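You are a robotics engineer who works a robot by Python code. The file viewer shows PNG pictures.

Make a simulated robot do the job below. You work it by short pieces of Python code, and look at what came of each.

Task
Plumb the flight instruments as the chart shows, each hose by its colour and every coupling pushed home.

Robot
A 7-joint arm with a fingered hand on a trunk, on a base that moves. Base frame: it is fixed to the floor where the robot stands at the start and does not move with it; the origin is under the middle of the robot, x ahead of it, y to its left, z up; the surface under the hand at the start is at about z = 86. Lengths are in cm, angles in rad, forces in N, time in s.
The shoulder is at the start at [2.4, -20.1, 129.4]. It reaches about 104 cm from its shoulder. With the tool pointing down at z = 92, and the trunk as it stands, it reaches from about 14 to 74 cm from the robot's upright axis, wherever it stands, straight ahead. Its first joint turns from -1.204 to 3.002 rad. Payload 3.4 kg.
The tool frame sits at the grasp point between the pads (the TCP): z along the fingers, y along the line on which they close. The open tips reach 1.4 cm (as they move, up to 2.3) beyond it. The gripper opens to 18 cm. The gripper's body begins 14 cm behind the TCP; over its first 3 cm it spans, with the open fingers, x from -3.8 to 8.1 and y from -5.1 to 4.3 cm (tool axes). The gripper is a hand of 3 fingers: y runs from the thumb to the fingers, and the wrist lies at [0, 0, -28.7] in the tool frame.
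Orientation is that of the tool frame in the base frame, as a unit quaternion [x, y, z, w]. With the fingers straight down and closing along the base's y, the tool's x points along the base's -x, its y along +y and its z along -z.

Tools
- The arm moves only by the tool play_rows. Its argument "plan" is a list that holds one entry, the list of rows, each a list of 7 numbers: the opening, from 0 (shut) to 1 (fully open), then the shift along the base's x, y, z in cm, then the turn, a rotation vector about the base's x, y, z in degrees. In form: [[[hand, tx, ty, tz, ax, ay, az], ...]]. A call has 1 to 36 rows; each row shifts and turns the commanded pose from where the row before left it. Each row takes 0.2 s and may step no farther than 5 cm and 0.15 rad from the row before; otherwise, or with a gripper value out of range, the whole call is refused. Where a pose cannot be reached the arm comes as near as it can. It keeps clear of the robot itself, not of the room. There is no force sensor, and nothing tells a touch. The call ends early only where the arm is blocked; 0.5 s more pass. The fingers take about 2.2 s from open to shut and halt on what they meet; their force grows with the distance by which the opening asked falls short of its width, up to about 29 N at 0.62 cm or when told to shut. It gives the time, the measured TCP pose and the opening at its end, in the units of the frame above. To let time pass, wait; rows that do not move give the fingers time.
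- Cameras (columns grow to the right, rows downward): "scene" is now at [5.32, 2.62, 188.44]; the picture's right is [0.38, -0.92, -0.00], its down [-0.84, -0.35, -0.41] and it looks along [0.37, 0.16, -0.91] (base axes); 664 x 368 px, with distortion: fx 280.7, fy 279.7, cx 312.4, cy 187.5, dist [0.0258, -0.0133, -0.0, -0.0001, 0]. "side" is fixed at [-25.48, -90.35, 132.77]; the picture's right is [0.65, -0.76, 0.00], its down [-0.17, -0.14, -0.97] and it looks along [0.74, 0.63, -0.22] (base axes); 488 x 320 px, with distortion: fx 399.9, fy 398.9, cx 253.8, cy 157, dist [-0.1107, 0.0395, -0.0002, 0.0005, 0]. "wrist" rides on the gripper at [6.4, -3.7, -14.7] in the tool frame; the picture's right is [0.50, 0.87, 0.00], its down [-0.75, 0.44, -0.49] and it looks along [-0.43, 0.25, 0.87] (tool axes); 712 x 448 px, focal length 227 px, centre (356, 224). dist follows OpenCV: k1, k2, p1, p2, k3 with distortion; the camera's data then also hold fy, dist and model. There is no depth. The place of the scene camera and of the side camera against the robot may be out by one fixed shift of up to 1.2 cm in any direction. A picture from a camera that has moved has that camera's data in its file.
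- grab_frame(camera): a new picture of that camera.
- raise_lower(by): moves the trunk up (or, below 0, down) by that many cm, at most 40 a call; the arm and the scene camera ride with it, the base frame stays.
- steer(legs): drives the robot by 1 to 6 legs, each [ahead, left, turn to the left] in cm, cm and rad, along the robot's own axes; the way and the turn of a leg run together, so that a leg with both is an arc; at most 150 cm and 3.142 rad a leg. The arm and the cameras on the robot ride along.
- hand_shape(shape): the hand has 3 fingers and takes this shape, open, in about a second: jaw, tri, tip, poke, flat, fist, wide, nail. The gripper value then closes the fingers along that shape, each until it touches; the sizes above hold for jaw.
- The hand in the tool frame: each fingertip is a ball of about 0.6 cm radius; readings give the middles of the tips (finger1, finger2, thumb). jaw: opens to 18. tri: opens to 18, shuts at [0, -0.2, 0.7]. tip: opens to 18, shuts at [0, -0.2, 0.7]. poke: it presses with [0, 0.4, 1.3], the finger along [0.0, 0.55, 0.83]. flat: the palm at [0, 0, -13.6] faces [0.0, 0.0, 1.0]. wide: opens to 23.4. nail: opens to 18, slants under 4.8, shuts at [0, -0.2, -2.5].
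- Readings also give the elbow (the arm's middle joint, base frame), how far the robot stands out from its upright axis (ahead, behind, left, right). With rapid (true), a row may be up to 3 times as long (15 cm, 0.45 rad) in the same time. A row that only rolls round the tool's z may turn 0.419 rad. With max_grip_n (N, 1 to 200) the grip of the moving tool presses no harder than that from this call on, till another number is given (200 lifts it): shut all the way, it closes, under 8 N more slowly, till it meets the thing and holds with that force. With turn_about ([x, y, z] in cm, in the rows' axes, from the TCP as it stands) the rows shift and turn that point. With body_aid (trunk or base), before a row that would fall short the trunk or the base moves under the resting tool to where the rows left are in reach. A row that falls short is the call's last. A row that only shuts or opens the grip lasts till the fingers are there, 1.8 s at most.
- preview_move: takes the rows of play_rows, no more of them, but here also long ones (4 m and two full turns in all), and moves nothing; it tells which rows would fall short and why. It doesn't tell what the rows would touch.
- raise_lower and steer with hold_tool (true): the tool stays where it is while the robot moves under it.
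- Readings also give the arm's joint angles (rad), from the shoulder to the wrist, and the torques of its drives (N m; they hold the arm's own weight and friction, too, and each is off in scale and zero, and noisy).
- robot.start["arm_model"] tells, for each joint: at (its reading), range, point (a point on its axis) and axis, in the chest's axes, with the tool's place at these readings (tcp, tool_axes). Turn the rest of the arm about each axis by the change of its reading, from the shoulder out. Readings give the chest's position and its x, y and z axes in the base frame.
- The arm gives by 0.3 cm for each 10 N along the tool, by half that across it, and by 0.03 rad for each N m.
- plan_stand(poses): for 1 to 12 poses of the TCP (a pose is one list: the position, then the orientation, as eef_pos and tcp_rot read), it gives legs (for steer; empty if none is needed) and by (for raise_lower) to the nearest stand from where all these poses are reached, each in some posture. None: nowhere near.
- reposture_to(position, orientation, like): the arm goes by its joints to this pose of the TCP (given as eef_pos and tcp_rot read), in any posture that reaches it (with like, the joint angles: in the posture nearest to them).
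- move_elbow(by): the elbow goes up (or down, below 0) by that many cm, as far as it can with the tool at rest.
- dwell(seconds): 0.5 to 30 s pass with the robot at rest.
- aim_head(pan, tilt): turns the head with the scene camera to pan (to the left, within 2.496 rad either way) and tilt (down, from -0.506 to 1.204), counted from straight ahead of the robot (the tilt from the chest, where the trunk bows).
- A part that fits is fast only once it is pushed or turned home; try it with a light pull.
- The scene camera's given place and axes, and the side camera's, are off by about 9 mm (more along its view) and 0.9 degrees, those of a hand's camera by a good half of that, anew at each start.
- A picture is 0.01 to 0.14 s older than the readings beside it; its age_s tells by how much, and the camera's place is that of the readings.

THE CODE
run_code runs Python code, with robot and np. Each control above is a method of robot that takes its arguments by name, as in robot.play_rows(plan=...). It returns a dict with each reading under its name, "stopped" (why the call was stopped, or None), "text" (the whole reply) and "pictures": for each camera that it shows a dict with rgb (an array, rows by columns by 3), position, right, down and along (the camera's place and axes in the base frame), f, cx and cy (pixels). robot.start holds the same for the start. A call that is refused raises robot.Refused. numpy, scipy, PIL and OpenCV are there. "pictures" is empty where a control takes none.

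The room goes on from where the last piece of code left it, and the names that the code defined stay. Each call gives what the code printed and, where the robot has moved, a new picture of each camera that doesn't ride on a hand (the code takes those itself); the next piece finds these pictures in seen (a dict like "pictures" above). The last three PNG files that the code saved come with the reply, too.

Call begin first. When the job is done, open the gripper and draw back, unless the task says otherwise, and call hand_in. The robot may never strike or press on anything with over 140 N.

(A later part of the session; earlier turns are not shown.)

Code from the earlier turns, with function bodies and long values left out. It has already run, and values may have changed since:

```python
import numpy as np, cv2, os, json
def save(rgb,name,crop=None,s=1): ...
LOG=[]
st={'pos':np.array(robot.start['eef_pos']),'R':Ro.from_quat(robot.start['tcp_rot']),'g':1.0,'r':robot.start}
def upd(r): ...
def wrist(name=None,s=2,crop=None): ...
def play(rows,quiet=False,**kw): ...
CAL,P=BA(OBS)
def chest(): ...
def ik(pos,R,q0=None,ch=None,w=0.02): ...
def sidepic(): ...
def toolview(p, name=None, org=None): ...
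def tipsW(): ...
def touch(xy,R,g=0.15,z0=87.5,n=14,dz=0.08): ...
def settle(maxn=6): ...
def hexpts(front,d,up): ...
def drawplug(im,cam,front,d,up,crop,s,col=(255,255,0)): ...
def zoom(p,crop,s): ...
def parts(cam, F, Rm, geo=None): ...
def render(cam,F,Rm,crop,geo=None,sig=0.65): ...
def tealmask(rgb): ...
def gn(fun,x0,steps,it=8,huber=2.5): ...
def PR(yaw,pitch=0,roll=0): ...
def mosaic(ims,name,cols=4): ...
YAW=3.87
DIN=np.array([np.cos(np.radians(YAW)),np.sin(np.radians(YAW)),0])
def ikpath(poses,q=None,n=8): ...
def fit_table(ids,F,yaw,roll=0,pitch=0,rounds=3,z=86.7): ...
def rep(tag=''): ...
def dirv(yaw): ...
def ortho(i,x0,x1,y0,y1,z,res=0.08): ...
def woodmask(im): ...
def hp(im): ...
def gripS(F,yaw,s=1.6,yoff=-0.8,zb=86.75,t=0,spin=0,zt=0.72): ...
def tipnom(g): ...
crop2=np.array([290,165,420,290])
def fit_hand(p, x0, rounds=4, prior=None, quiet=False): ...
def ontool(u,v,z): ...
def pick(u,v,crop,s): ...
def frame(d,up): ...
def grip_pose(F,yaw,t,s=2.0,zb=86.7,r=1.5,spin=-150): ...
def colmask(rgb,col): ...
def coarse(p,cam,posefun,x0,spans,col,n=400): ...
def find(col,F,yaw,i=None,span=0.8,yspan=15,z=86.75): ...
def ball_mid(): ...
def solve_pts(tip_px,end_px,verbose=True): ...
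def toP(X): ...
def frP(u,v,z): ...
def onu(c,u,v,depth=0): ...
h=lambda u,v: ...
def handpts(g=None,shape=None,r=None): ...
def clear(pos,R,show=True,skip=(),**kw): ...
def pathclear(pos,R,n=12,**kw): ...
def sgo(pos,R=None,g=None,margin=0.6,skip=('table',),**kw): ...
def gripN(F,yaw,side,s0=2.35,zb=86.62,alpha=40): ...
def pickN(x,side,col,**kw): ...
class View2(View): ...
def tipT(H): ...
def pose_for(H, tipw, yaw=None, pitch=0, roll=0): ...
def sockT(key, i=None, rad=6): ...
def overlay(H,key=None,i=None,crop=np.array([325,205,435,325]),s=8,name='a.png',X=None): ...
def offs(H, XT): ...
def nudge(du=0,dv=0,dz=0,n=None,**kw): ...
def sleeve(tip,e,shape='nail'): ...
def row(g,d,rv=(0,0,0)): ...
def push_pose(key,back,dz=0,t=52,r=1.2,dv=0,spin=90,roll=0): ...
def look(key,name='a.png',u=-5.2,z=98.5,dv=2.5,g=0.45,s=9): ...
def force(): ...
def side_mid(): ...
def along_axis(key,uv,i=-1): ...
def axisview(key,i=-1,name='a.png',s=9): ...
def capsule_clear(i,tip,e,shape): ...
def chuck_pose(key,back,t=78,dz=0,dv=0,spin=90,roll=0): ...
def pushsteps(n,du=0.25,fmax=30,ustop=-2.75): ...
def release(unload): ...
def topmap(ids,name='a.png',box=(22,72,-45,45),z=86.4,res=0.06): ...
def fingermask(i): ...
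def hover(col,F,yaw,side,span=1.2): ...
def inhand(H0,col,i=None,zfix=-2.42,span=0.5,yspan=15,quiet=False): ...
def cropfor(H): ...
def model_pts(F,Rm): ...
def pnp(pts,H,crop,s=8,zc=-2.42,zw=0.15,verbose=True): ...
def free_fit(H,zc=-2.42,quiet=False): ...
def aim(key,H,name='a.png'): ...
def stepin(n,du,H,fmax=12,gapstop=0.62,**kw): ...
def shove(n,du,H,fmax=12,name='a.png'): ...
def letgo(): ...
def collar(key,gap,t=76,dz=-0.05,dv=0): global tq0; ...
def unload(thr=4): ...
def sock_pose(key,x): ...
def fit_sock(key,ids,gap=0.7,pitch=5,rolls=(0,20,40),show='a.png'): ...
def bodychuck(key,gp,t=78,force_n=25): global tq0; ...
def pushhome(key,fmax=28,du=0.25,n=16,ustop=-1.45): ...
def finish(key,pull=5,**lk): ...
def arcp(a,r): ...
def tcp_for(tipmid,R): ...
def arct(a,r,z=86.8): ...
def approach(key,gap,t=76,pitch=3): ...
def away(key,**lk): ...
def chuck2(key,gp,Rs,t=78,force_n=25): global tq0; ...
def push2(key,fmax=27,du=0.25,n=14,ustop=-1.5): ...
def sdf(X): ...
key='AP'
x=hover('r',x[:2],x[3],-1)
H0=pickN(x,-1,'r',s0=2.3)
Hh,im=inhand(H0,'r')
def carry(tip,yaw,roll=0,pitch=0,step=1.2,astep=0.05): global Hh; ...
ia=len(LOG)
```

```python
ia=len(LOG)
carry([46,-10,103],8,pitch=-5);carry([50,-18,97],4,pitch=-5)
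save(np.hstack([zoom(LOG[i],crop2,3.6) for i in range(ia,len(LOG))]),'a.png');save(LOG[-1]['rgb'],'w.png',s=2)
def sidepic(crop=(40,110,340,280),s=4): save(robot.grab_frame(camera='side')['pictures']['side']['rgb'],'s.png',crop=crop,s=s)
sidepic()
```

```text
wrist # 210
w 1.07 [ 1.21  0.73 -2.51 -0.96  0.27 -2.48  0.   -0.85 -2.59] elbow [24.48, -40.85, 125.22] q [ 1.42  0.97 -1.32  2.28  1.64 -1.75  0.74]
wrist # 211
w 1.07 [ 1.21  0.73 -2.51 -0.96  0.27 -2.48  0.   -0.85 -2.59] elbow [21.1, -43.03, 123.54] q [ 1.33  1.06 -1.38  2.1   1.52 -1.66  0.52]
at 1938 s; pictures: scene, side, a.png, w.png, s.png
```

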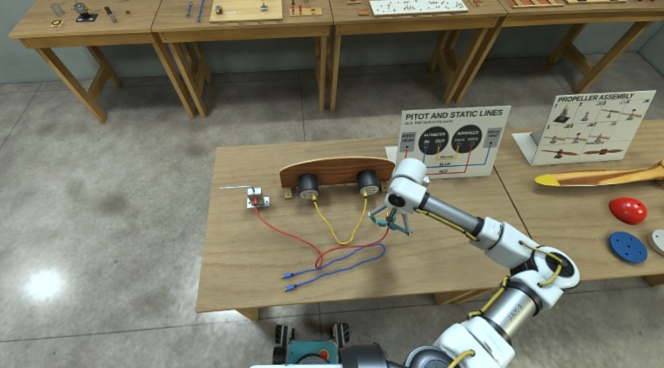

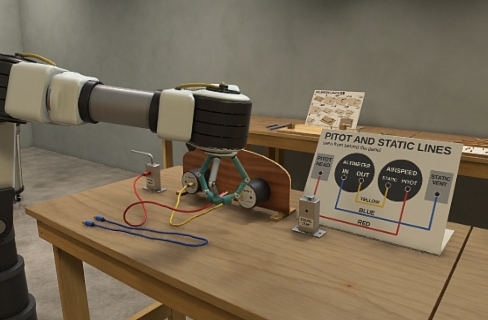

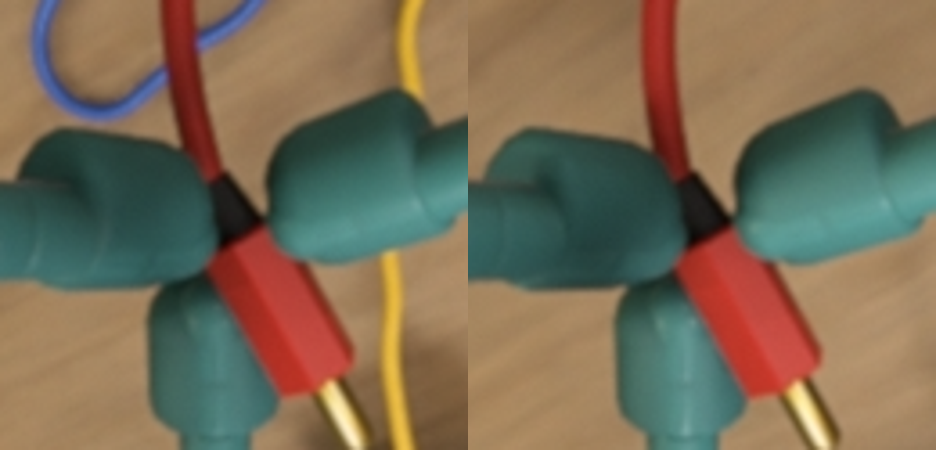

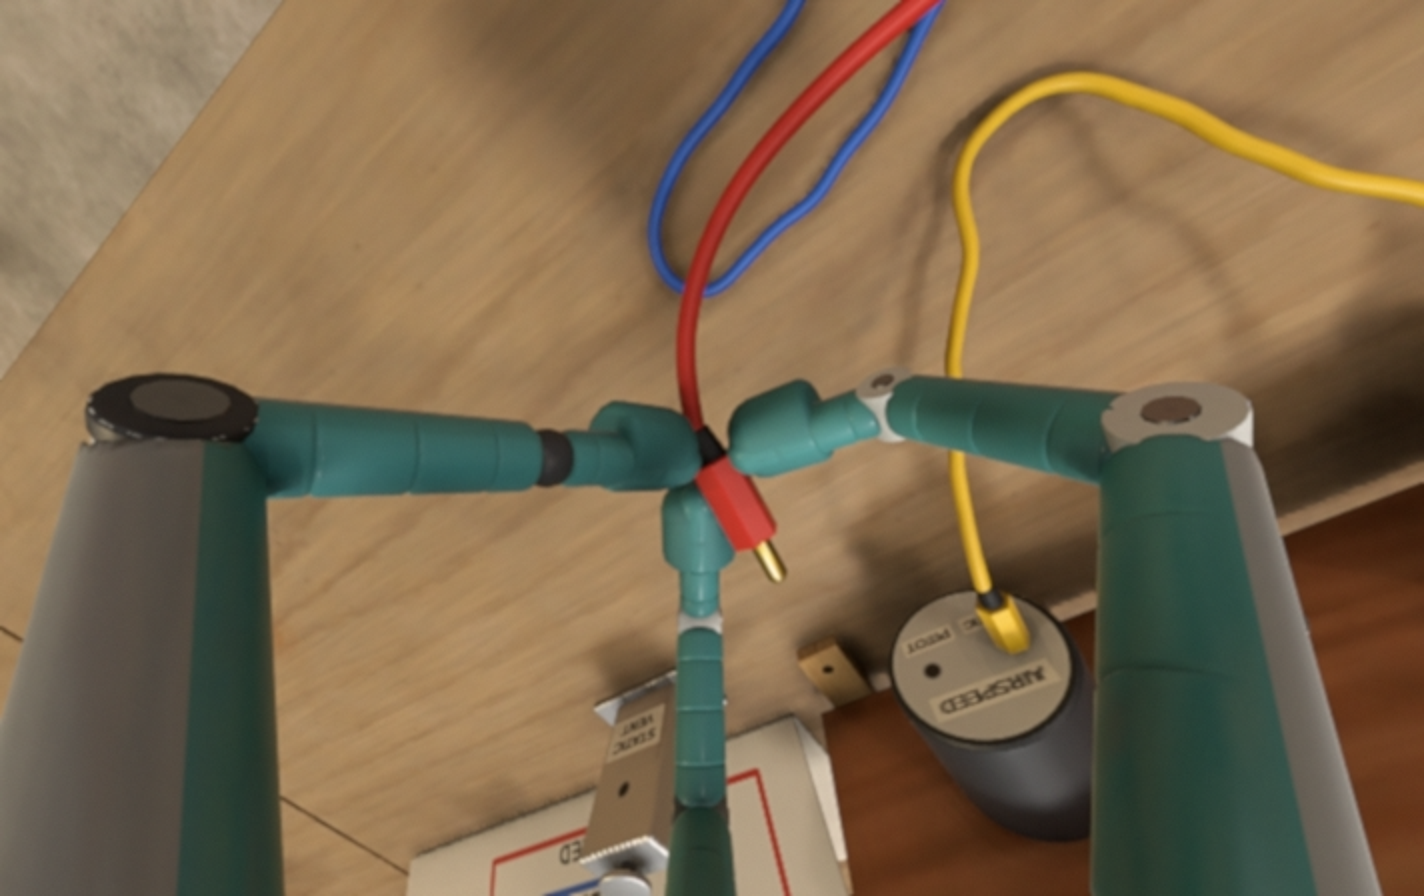

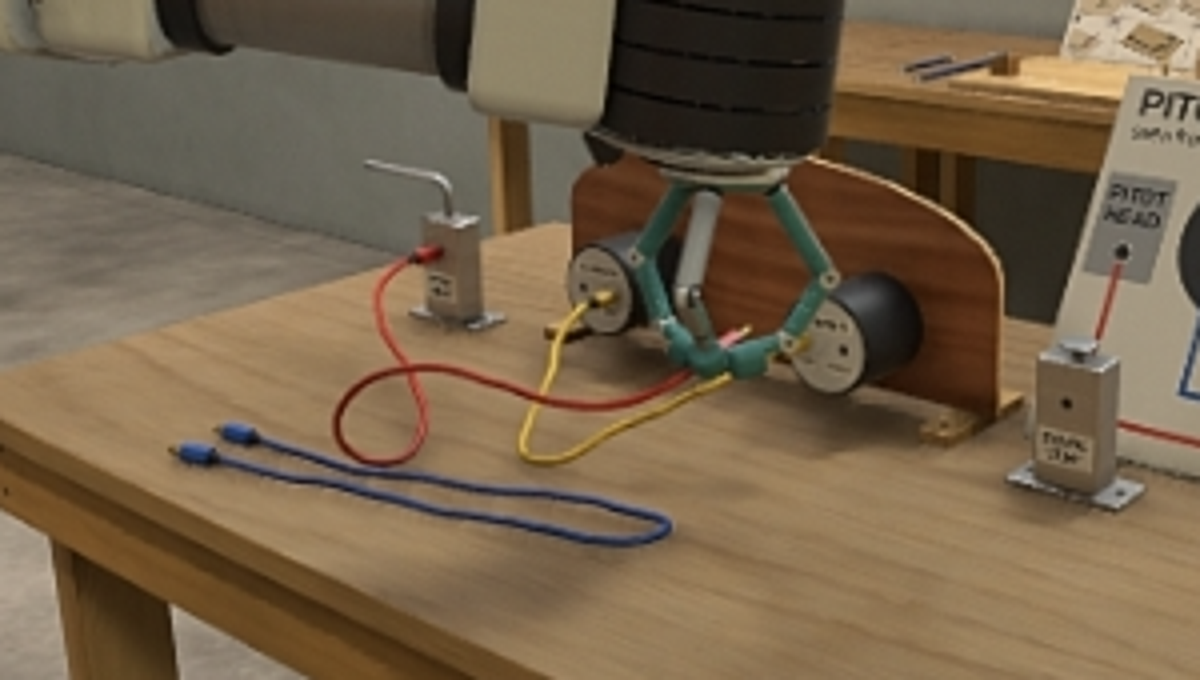

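```python
ia=len(LOG)
carry([51,-24,95],-15,pitch=-5);carry([51,-29,91.5],-30,pitch=0,step=0.9)
save(np.hstack([zoom(LOG[i],crop2,3.6) for i in range(ia,len(LOG))]),'a.png');save(LOG[-1]['rgb'],'w.png',s=2)
sidepic();print(tipsW())
```

```text
wrist # 212
w 1.06 [ 1.21  0.73 -2.51 -0.96  0.27 -2.48  0.   -0.85 -2.59] elbow [18.83, -44.07, 123.61] q [ 1.28  1.14 -1.37  2.04  1.49 -1.6   0.71]
wrist # 213
w 1.06 [ 1.21  0.73 -2.51 -0.96  0.27 -2.48  0.   -0.85 -2.59] elbow [15.94, -45.75, 122.59] q [ 1.19  1.22 -1.39  2.04  1.35 -1.46  0.91]
[[ 48.24 -26.03  91.64]
 [ 47.59 -28.15  91.61]
 [ 46.56 -27.1   91.72]]
at 1946 s; pictures: scene, side, a.png, w.png, s.png
```

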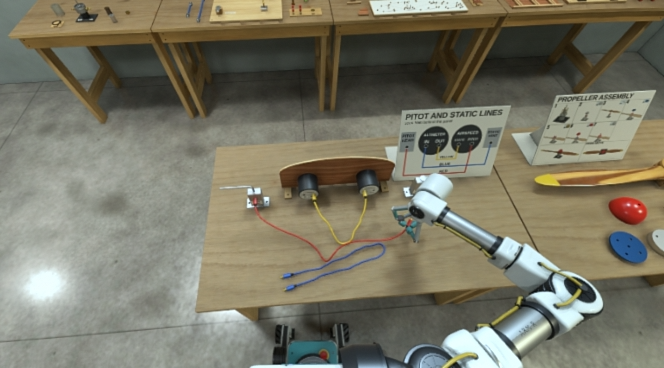

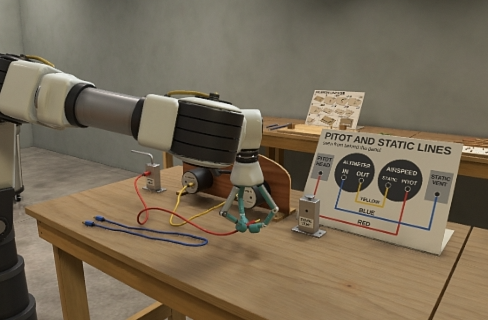

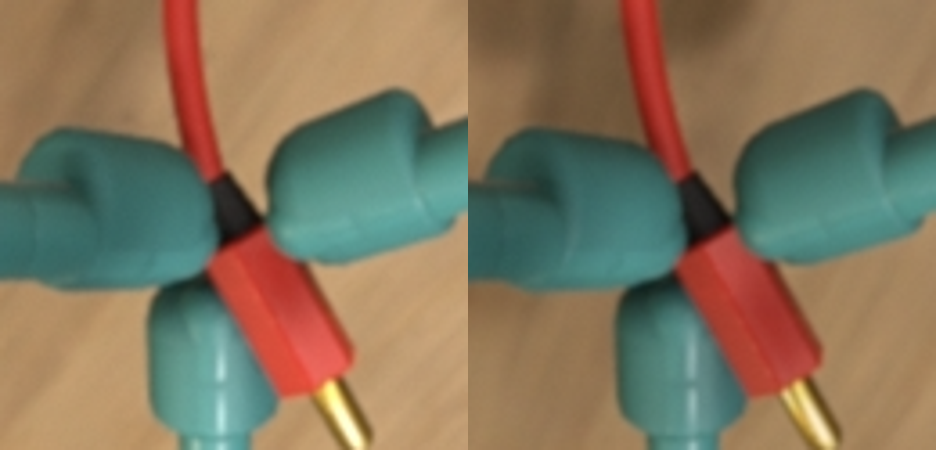

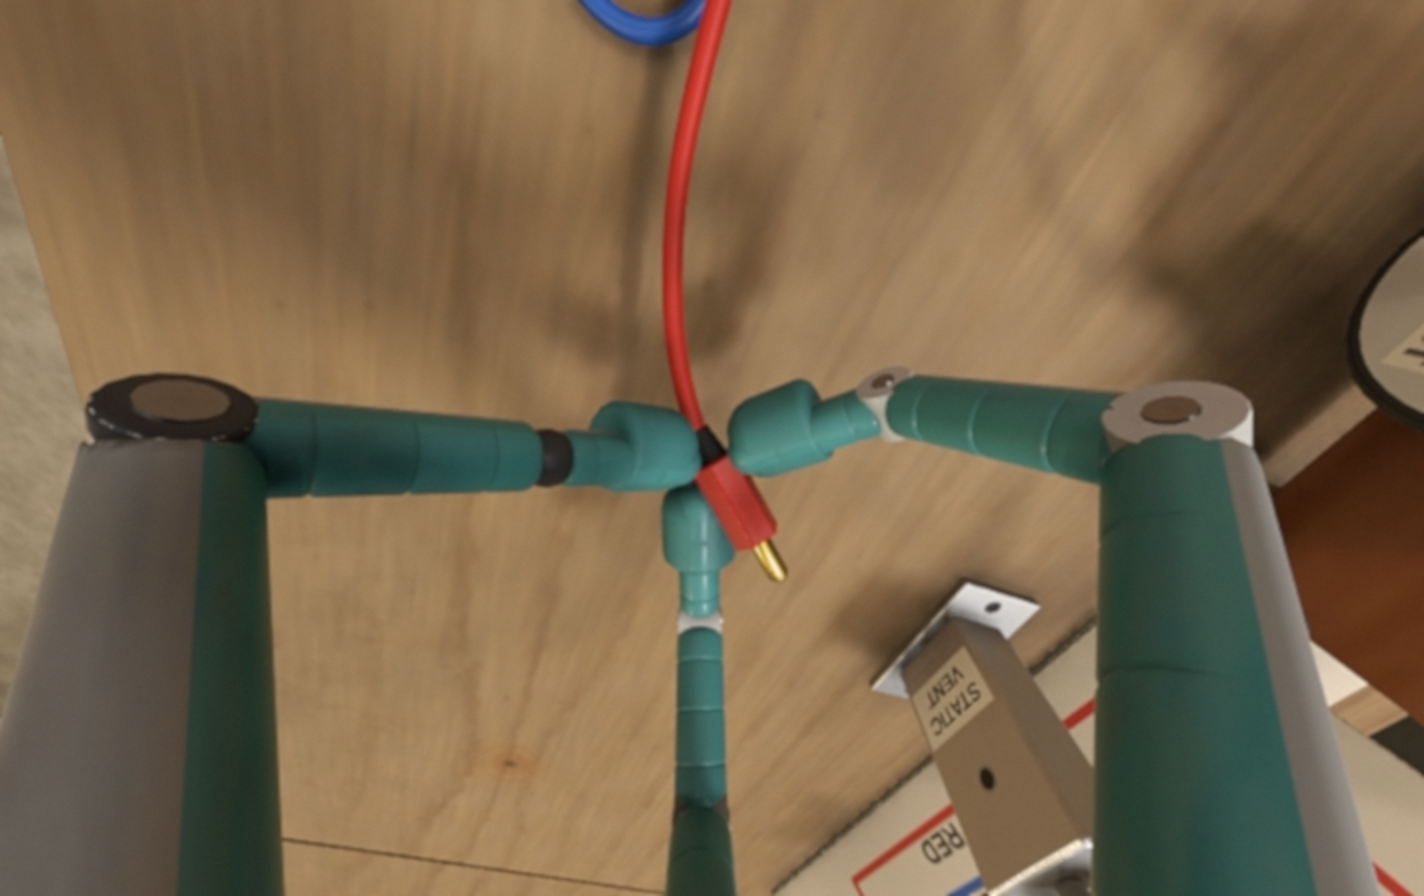

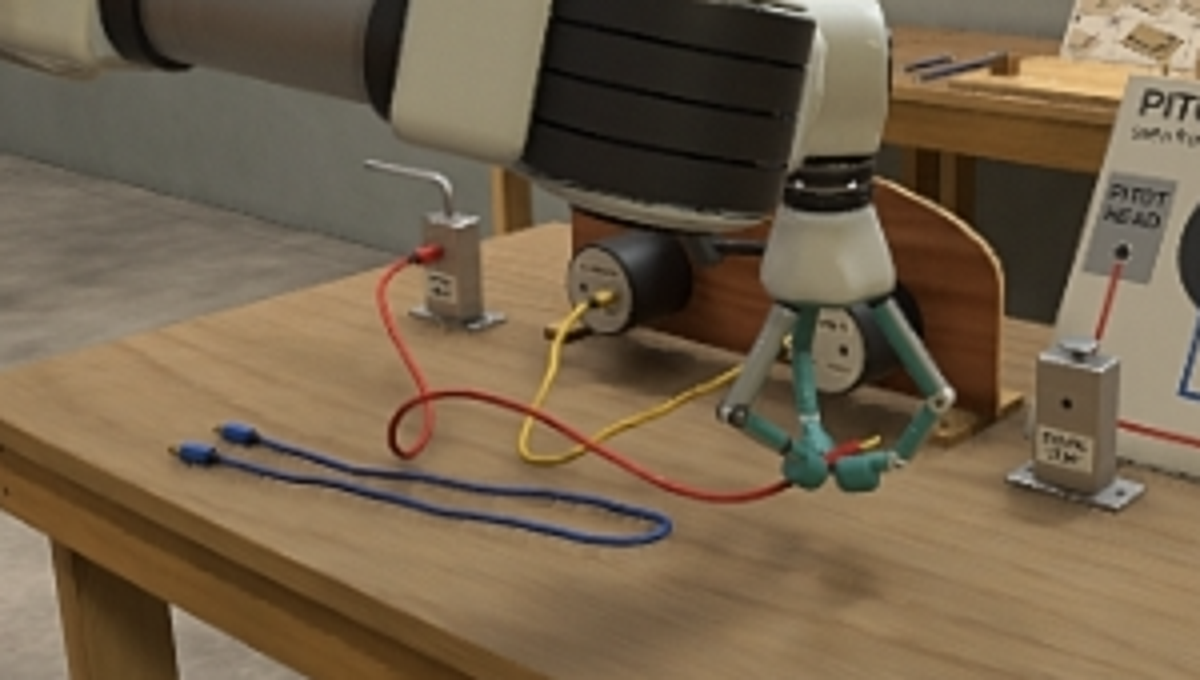

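```python
ia=len(LOG)
dz=tipsW()[:,2].mean()-87.0
sgo(st['pos']+[1.0,-1.5,-dz],step=0.6,quiet=True);wrist();print(tipsW()[:,2])
play([row(0.1,[0,0,0])]*3,quiet=True);upd(robot.dwell(seconds=2));wrist();rep()
play([row(0.18,[0,0,0])]*3,quiet=True);upd(robot.dwell(seconds=2));wrist();rep()
save(np.hstack([zoom(LOG[i],crop2,3.6) for i in range(ia,len(LOG))]),'a.png');save(LOG[-1]['rgb'],'w.png',s=2)
sidepic()
```

```text
wrist # 214
[87.06 87.08 87.22]
wrist # 215
 w 1.79 tips [ 1.48  0.79 -2.5  -1.45  0.57 -2.45  0.02 -1.2  -2.62] z [87.06 87.01 87.17] pos [ 48.39 -28.77  84.56] tq [14.07  5.59 10.    1.96 -0.58 -0.24 -0.05]
wrist # 216
 w 3.42 tips [ 2.08  1.3  -2.51 -2.02  1.12 -2.48 -0.02 -2.31 -2.5 ] z [87.06 87.03 87.03] pos [ 48.39 -28.77  84.54] tq [14.52  5.6  10.23  2.69 -0.7  -0.13 -0.04]
at 1958 s; pictures: scene, side, a.png, w.png, s.png
```

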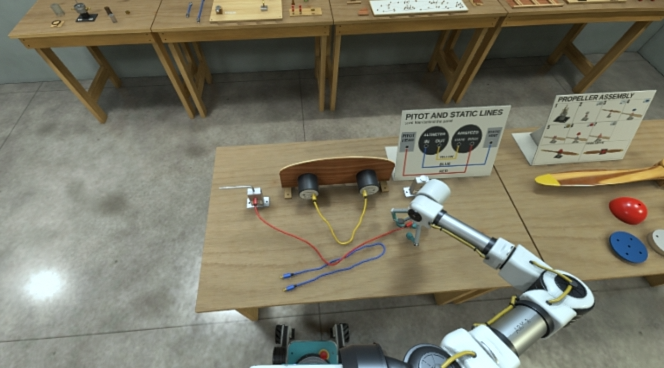

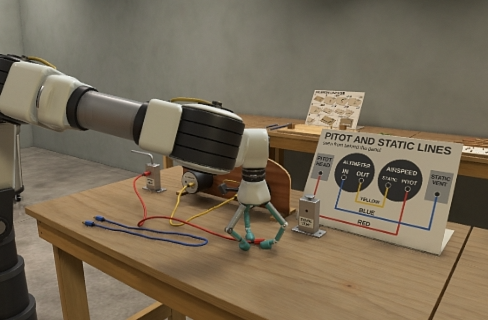

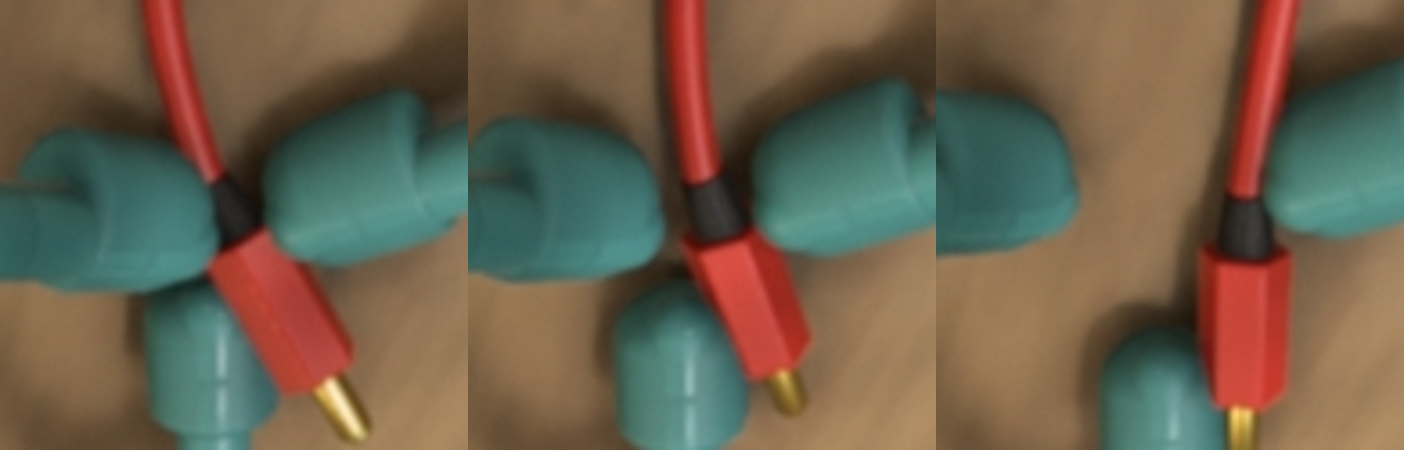

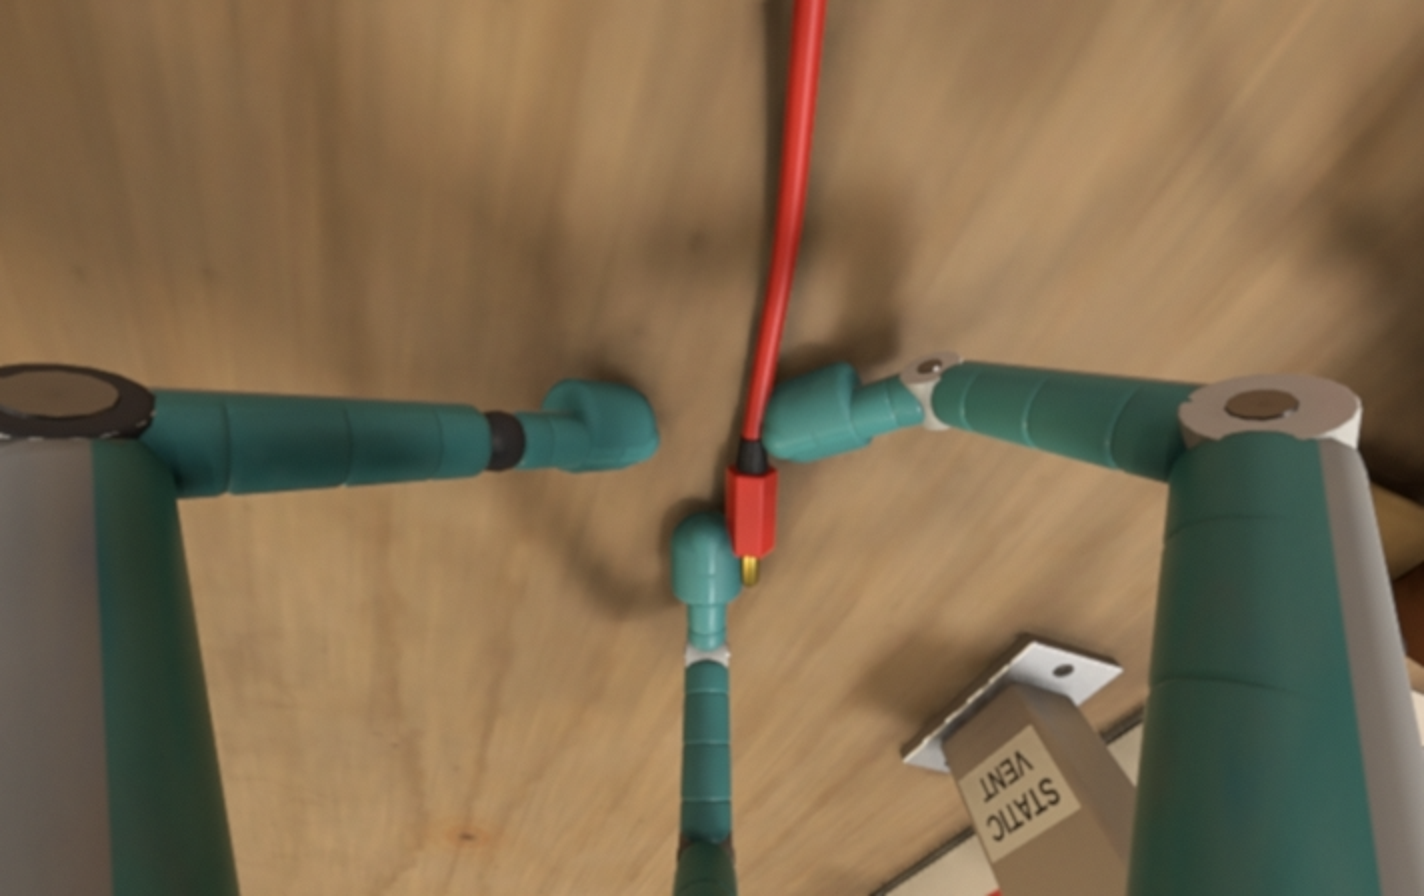

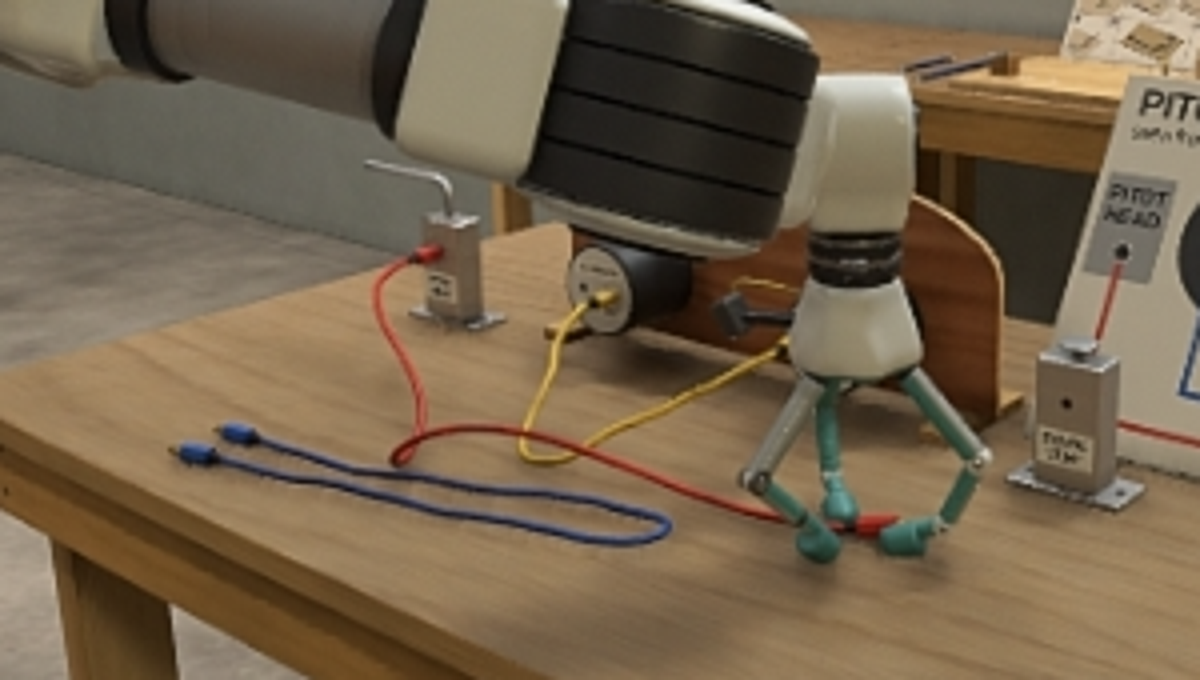

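```python
play([row(0.25,[0,0,0])]*3+[row(0.33,[0,0,0])]*3+[row(0.42,[0,0,0])]*3,quiet=True);upd(robot.dwell(seconds=2));wrist();ia=len(LOG)-1
sgo(st['pos']+[0,0,6],step=0.7,quiet=True);upd(robot.dwell(seconds=2));wrist('w.png')
topmap([len(LOG)-1],box=(30,66,-42,0),res=0.04);sidepic()
```

```text
wrist # 217
wrist # 218
at 1973 s; pictures: scene, side, w.png, a.png, s.png
```

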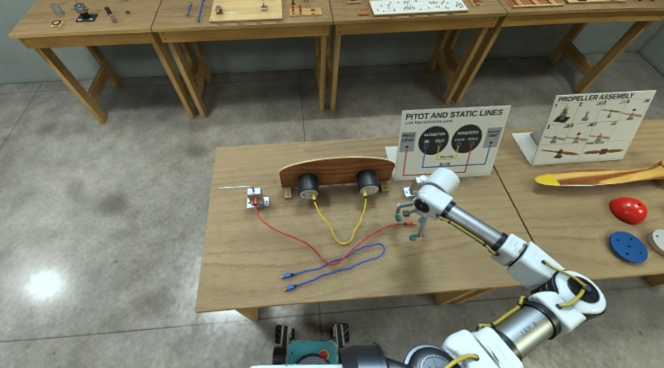

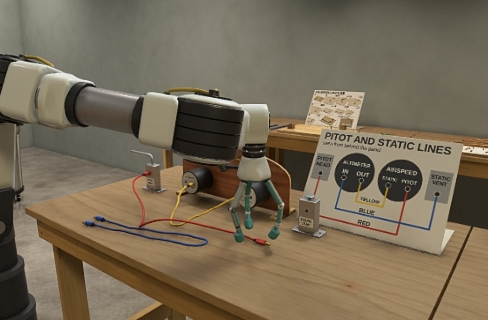

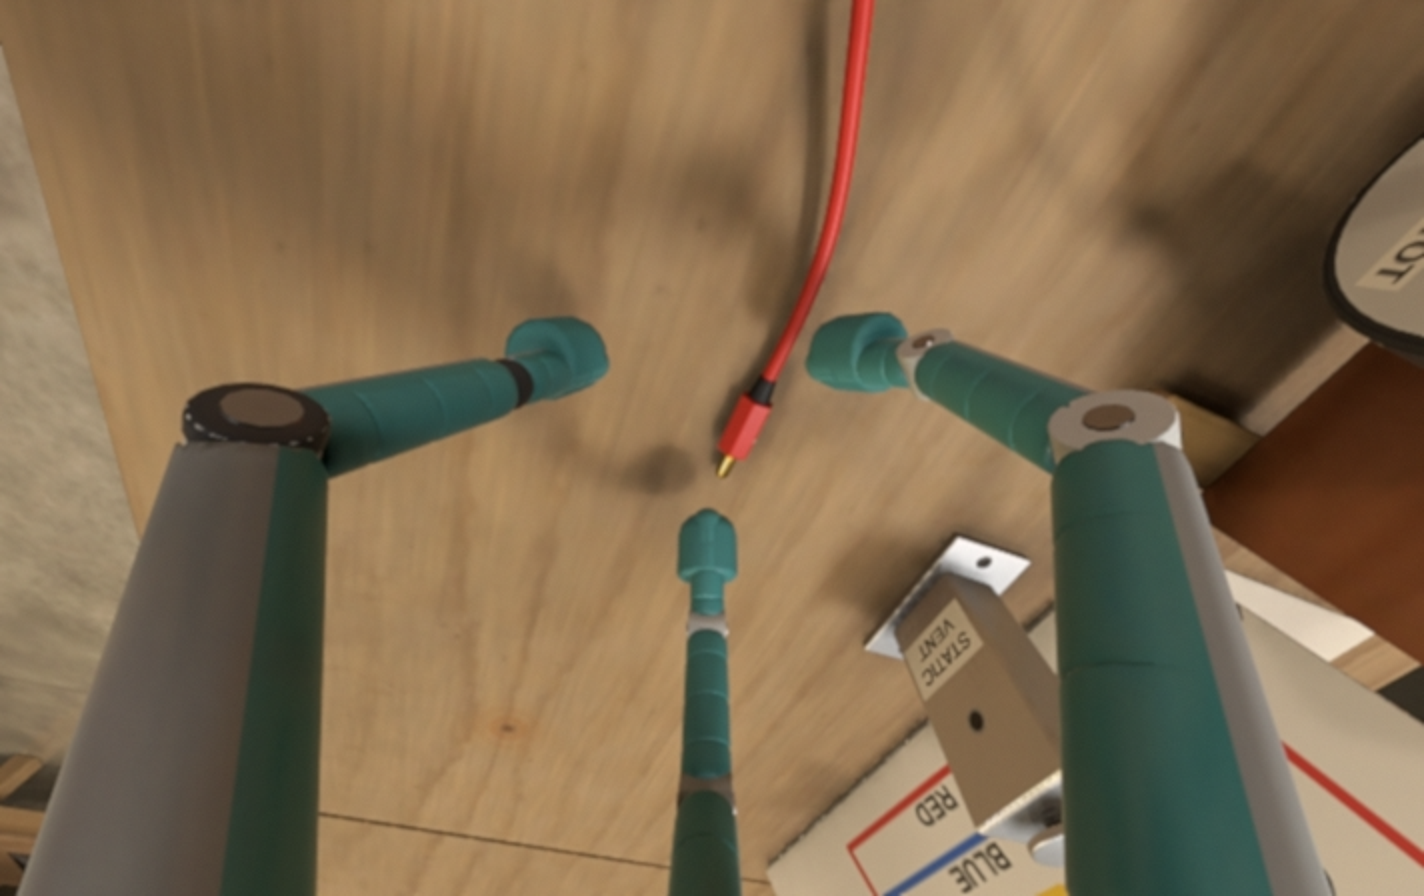

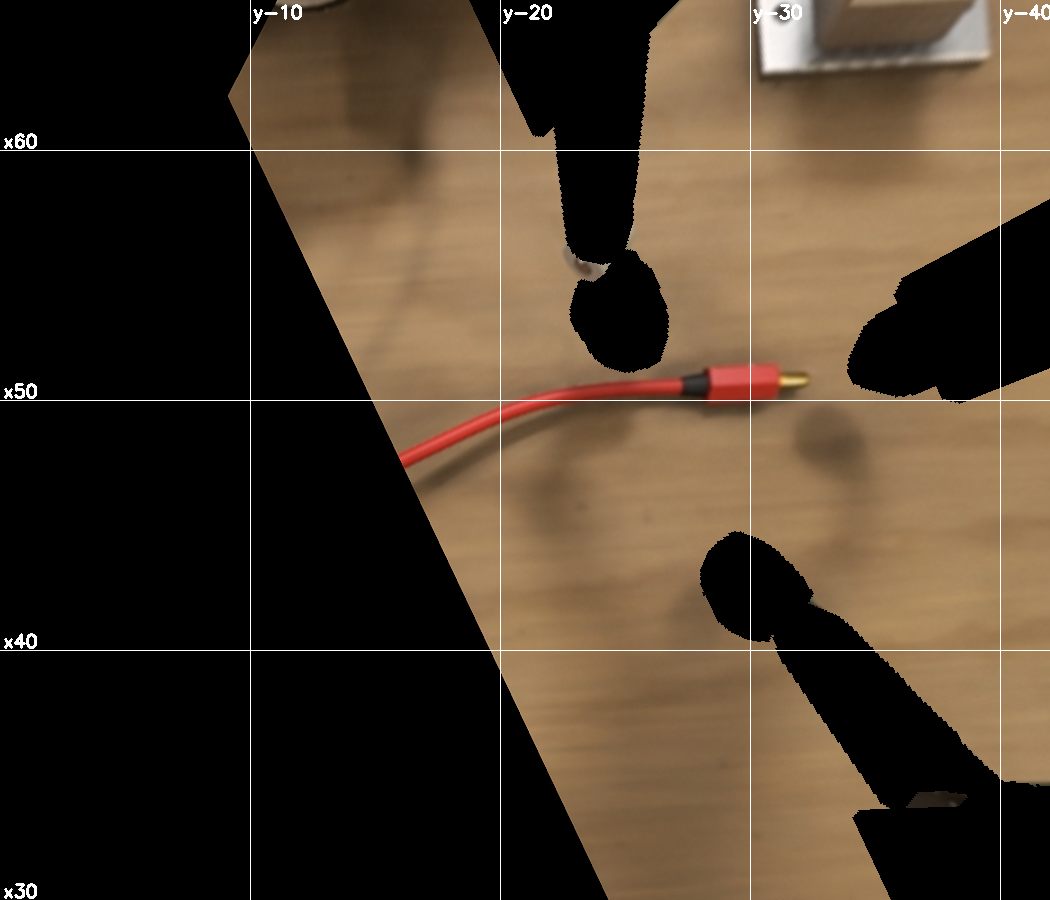

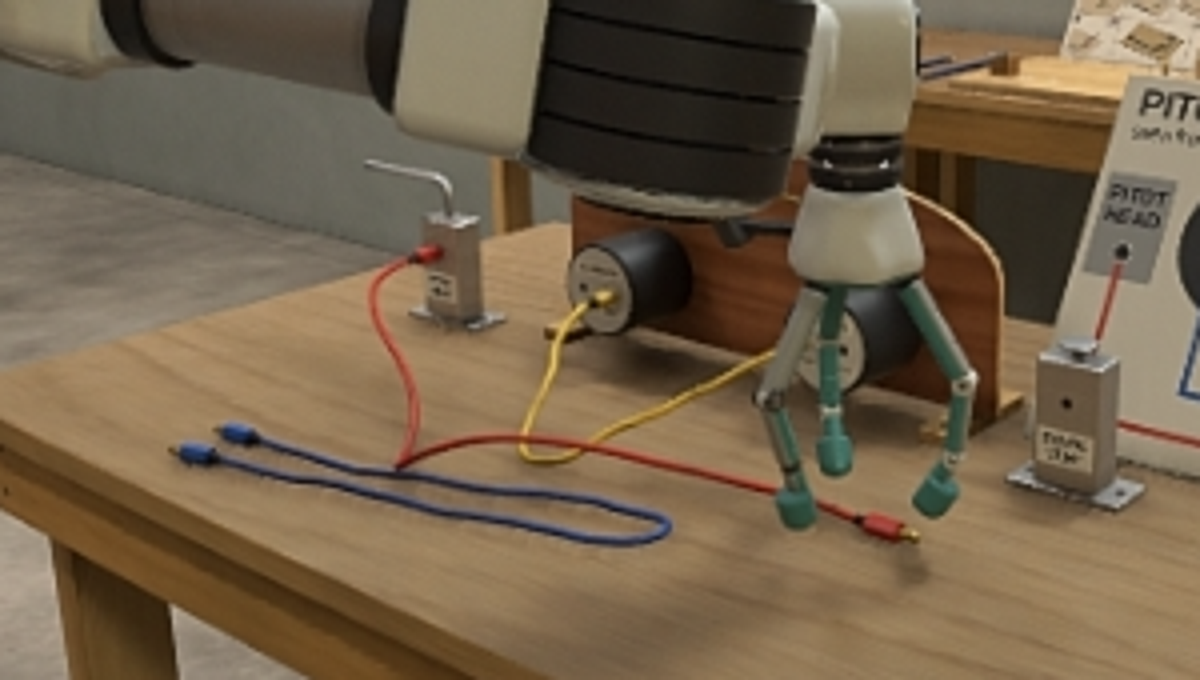

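```python
x,im=find('r',[50.7,-31.0],-88);print(x)
sgo(st['pos']+[0,0,1.5],g=0.3,quiet=True);play([row(0.18,[0,0,0])]*2,max_grip_n=20,quiet=True);settle()
gp,gR=gripN(x[:3],x[3],-1,s0=2.2);ikpath([('pick',gp,gR)]);clear(gp,gR,skip=('table',))
sgo(gp+[0,0,6],gR,astep=0.12,quiet=True)
x=hover('r',x[:2],x[3],-1);print(x,st['r']['elbow']);sidepic()
```

```text
[ 50.64 -30.7   86.74 -86.24  -0.06  -9.4 ] rms 11.506239602867002
[ 50.64 -30.7   86.74 -86.24  -0.06  -9.4 ]
pick [ 1.1   1.12 -1.39  1.85  1.29 -1.38  1.89] err 0.0 elbow [ 18.01 -44.7  120.34] wrist [ 50.26 -28.52 112.87]
clear [(4.82, 'SV', 'f12'), (6.04, 'knob', 'f12'), (7.08, 'air', 'cam'), (8.36, 'plugAS', 'cam')]
t 1984.8 pos [ 50.33 -28.37  86.32] err [ 0.09 -0.   -0.02] [ 0.05 -0.22 -0.11] w 3.21 q [ 1.13  1.14 -1.38  1.89  1.32 -1.42  1.91] settle 1
wrist # 219
[ 50.57 -30.8   86.7  -87.93  -1.03 -12.48] rms 15.570096097213632
[ 50.57 -30.8   86.7  -87.93  -1.03 -12.48] [17.89, -44.39, 121.42]
at 1985 s; pictures: scene, side, b.png, s.png
```

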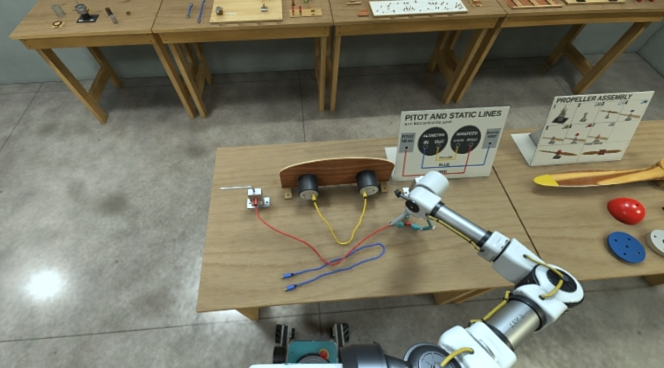

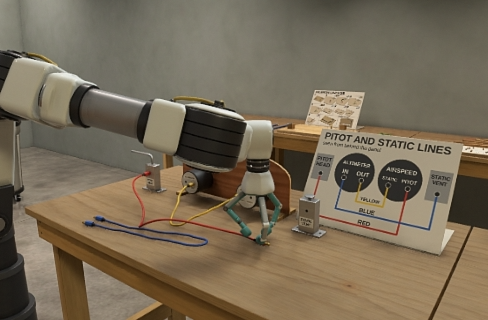

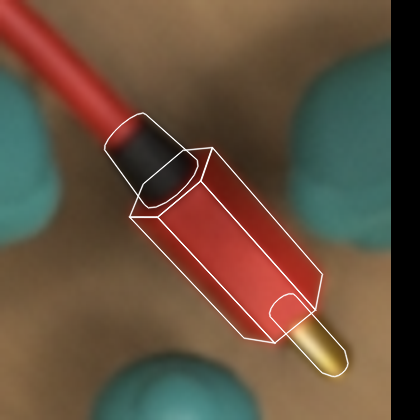

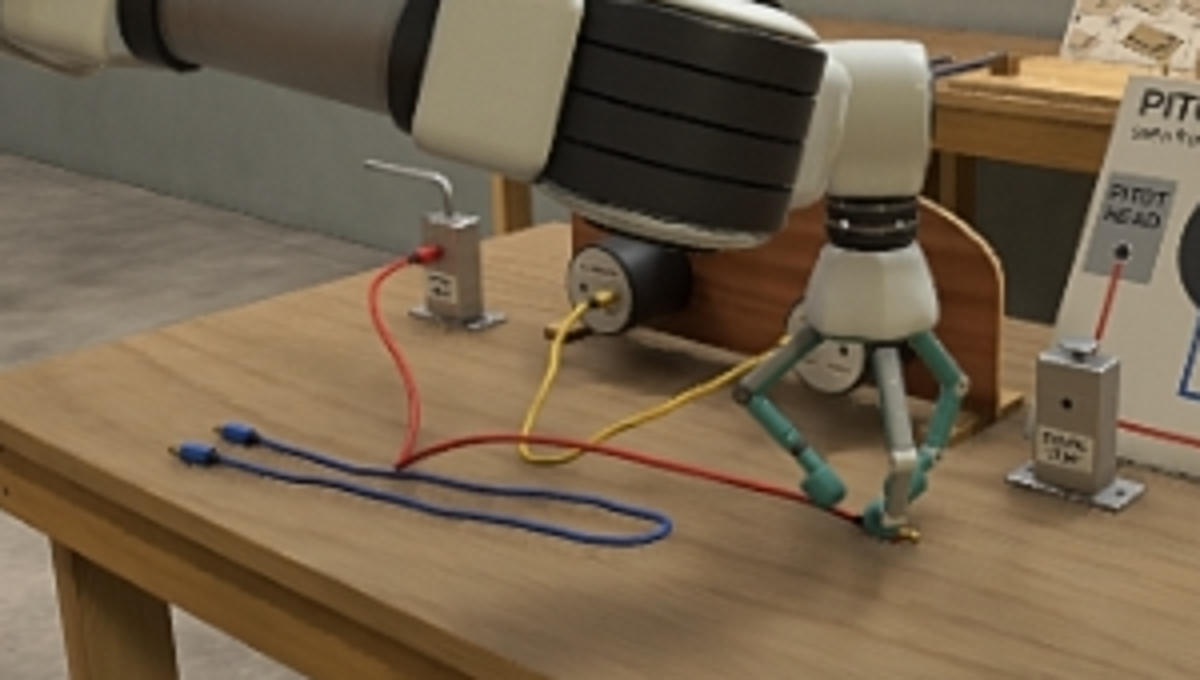

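```python
H0=pickN(x,-1,'r',s0=2.2);Hh,im=inhand(H0,'r');save(im,'b.png')
```

```text
down w 3.21 tips [ 1.87  1.06 -2.47 -1.92  1.15 -2.52 -0.05 -2.2  -2.53] z [86.73 86.78 86.79] pos [ 50.25 -28.54  84.26] tq [15.23  5.78 10.46  2.17 -0.72 -0.14 -0.11]
wrist # 220
shut w 1.45 tips [ 1.39  0.7  -2.57 -1.11  0.48 -2.56  0.05 -1.04 -2.56] z [86.7  86.69 86.69] pos [ 50.24 -28.65  84.13] tq [16.13  5.87 10.18  1.93 -0.65 -0.06  0.02]
wrist # 221
lift w 1.45 tips [ 1.37  0.68 -2.55 -1.11  0.48 -2.56  0.05 -1.04 -2.56] z [89.56 89.57 89.57] pos [ 50.18 -28.61  87.01] tq [15.61  5.41 11.01  2.23 -0.76 -0.02 -0.02]
wrist # 222
F [-0.6   2.07 -2.42] d [-0.41  0.91  0.  ] roll -3.7 tip [-1.22  3.44 -2.42] tips in plug frame [-2.08  1.2   0.21 -1.23 -1.13  0.07 -3.1  -0.71  0.09]
at 2007 s; pictures: scene, side, a.png, b.png
```

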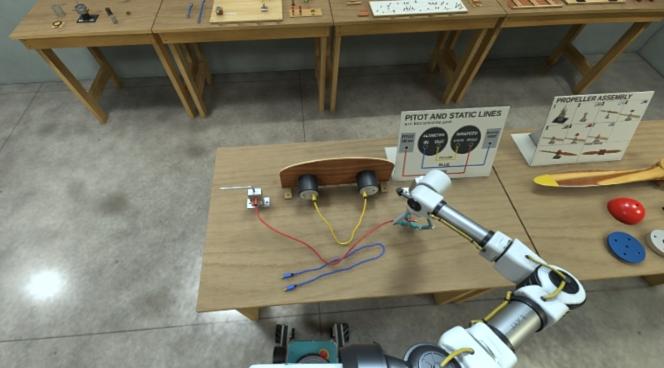

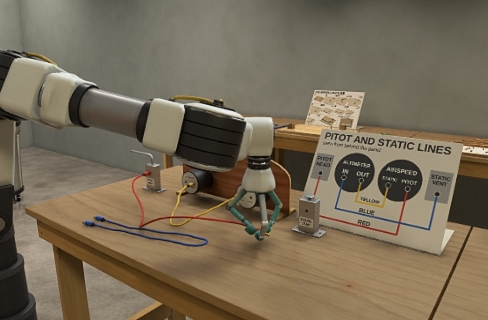

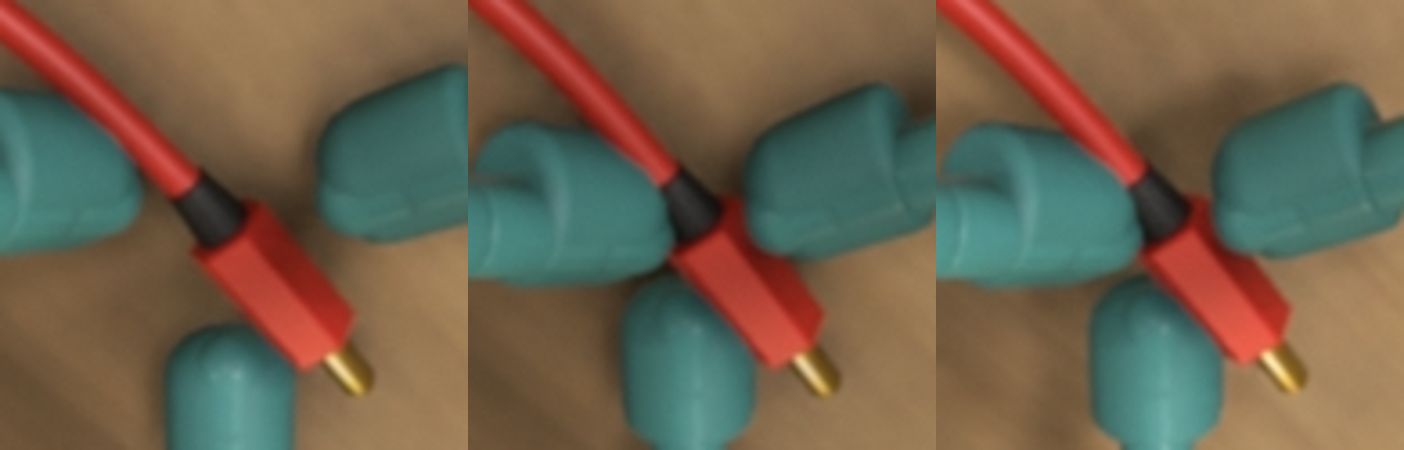

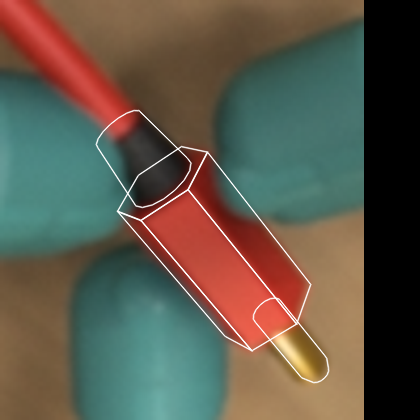

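```python
ia=len(LOG)
carry([52,-26,91.5],-45,roll=8);carry(P[key]-6*DIN,YAW,roll=24)
save(LOG[-1]['rgb'],'w.png',s=2);sidepic()
H1=free_fit(Hh);print('pitch in hand',np.degrees(-H1[1][2,0]).round(1));overlay(H1,key,crop=cropfor(H1),name='a.png')
```

```text
wrist # 223
w 1.45 [ 1.37  0.68 -2.55 -1.11  0.48 -2.56  0.05 -1.04 -2.56] elbow [15.6, -45.69, 122.21] q [ 1.13  1.2  -1.36  2.06  1.31 -1.32  1.21]
wrist # 224
w 1.44 [ 1.26  0.69 -2.52 -1.13  0.35 -2.55  0.   -1.1  -2.7 ] elbow [20.3, -42.86, 121.38] q [ 1.17  1.07 -1.29  1.81  1.7  -1.29  0.16]
F [-0.64  2.07 -2.3 ] d [-0.44  0.9   0.04] up [ 0.09  0.09 -0.99] tip [-1.25  3.3  -2.25] rms 11.9
pitch in hand -2.1
at 2024 s; pictures: scene, side, w.png, s.png, a.png
```

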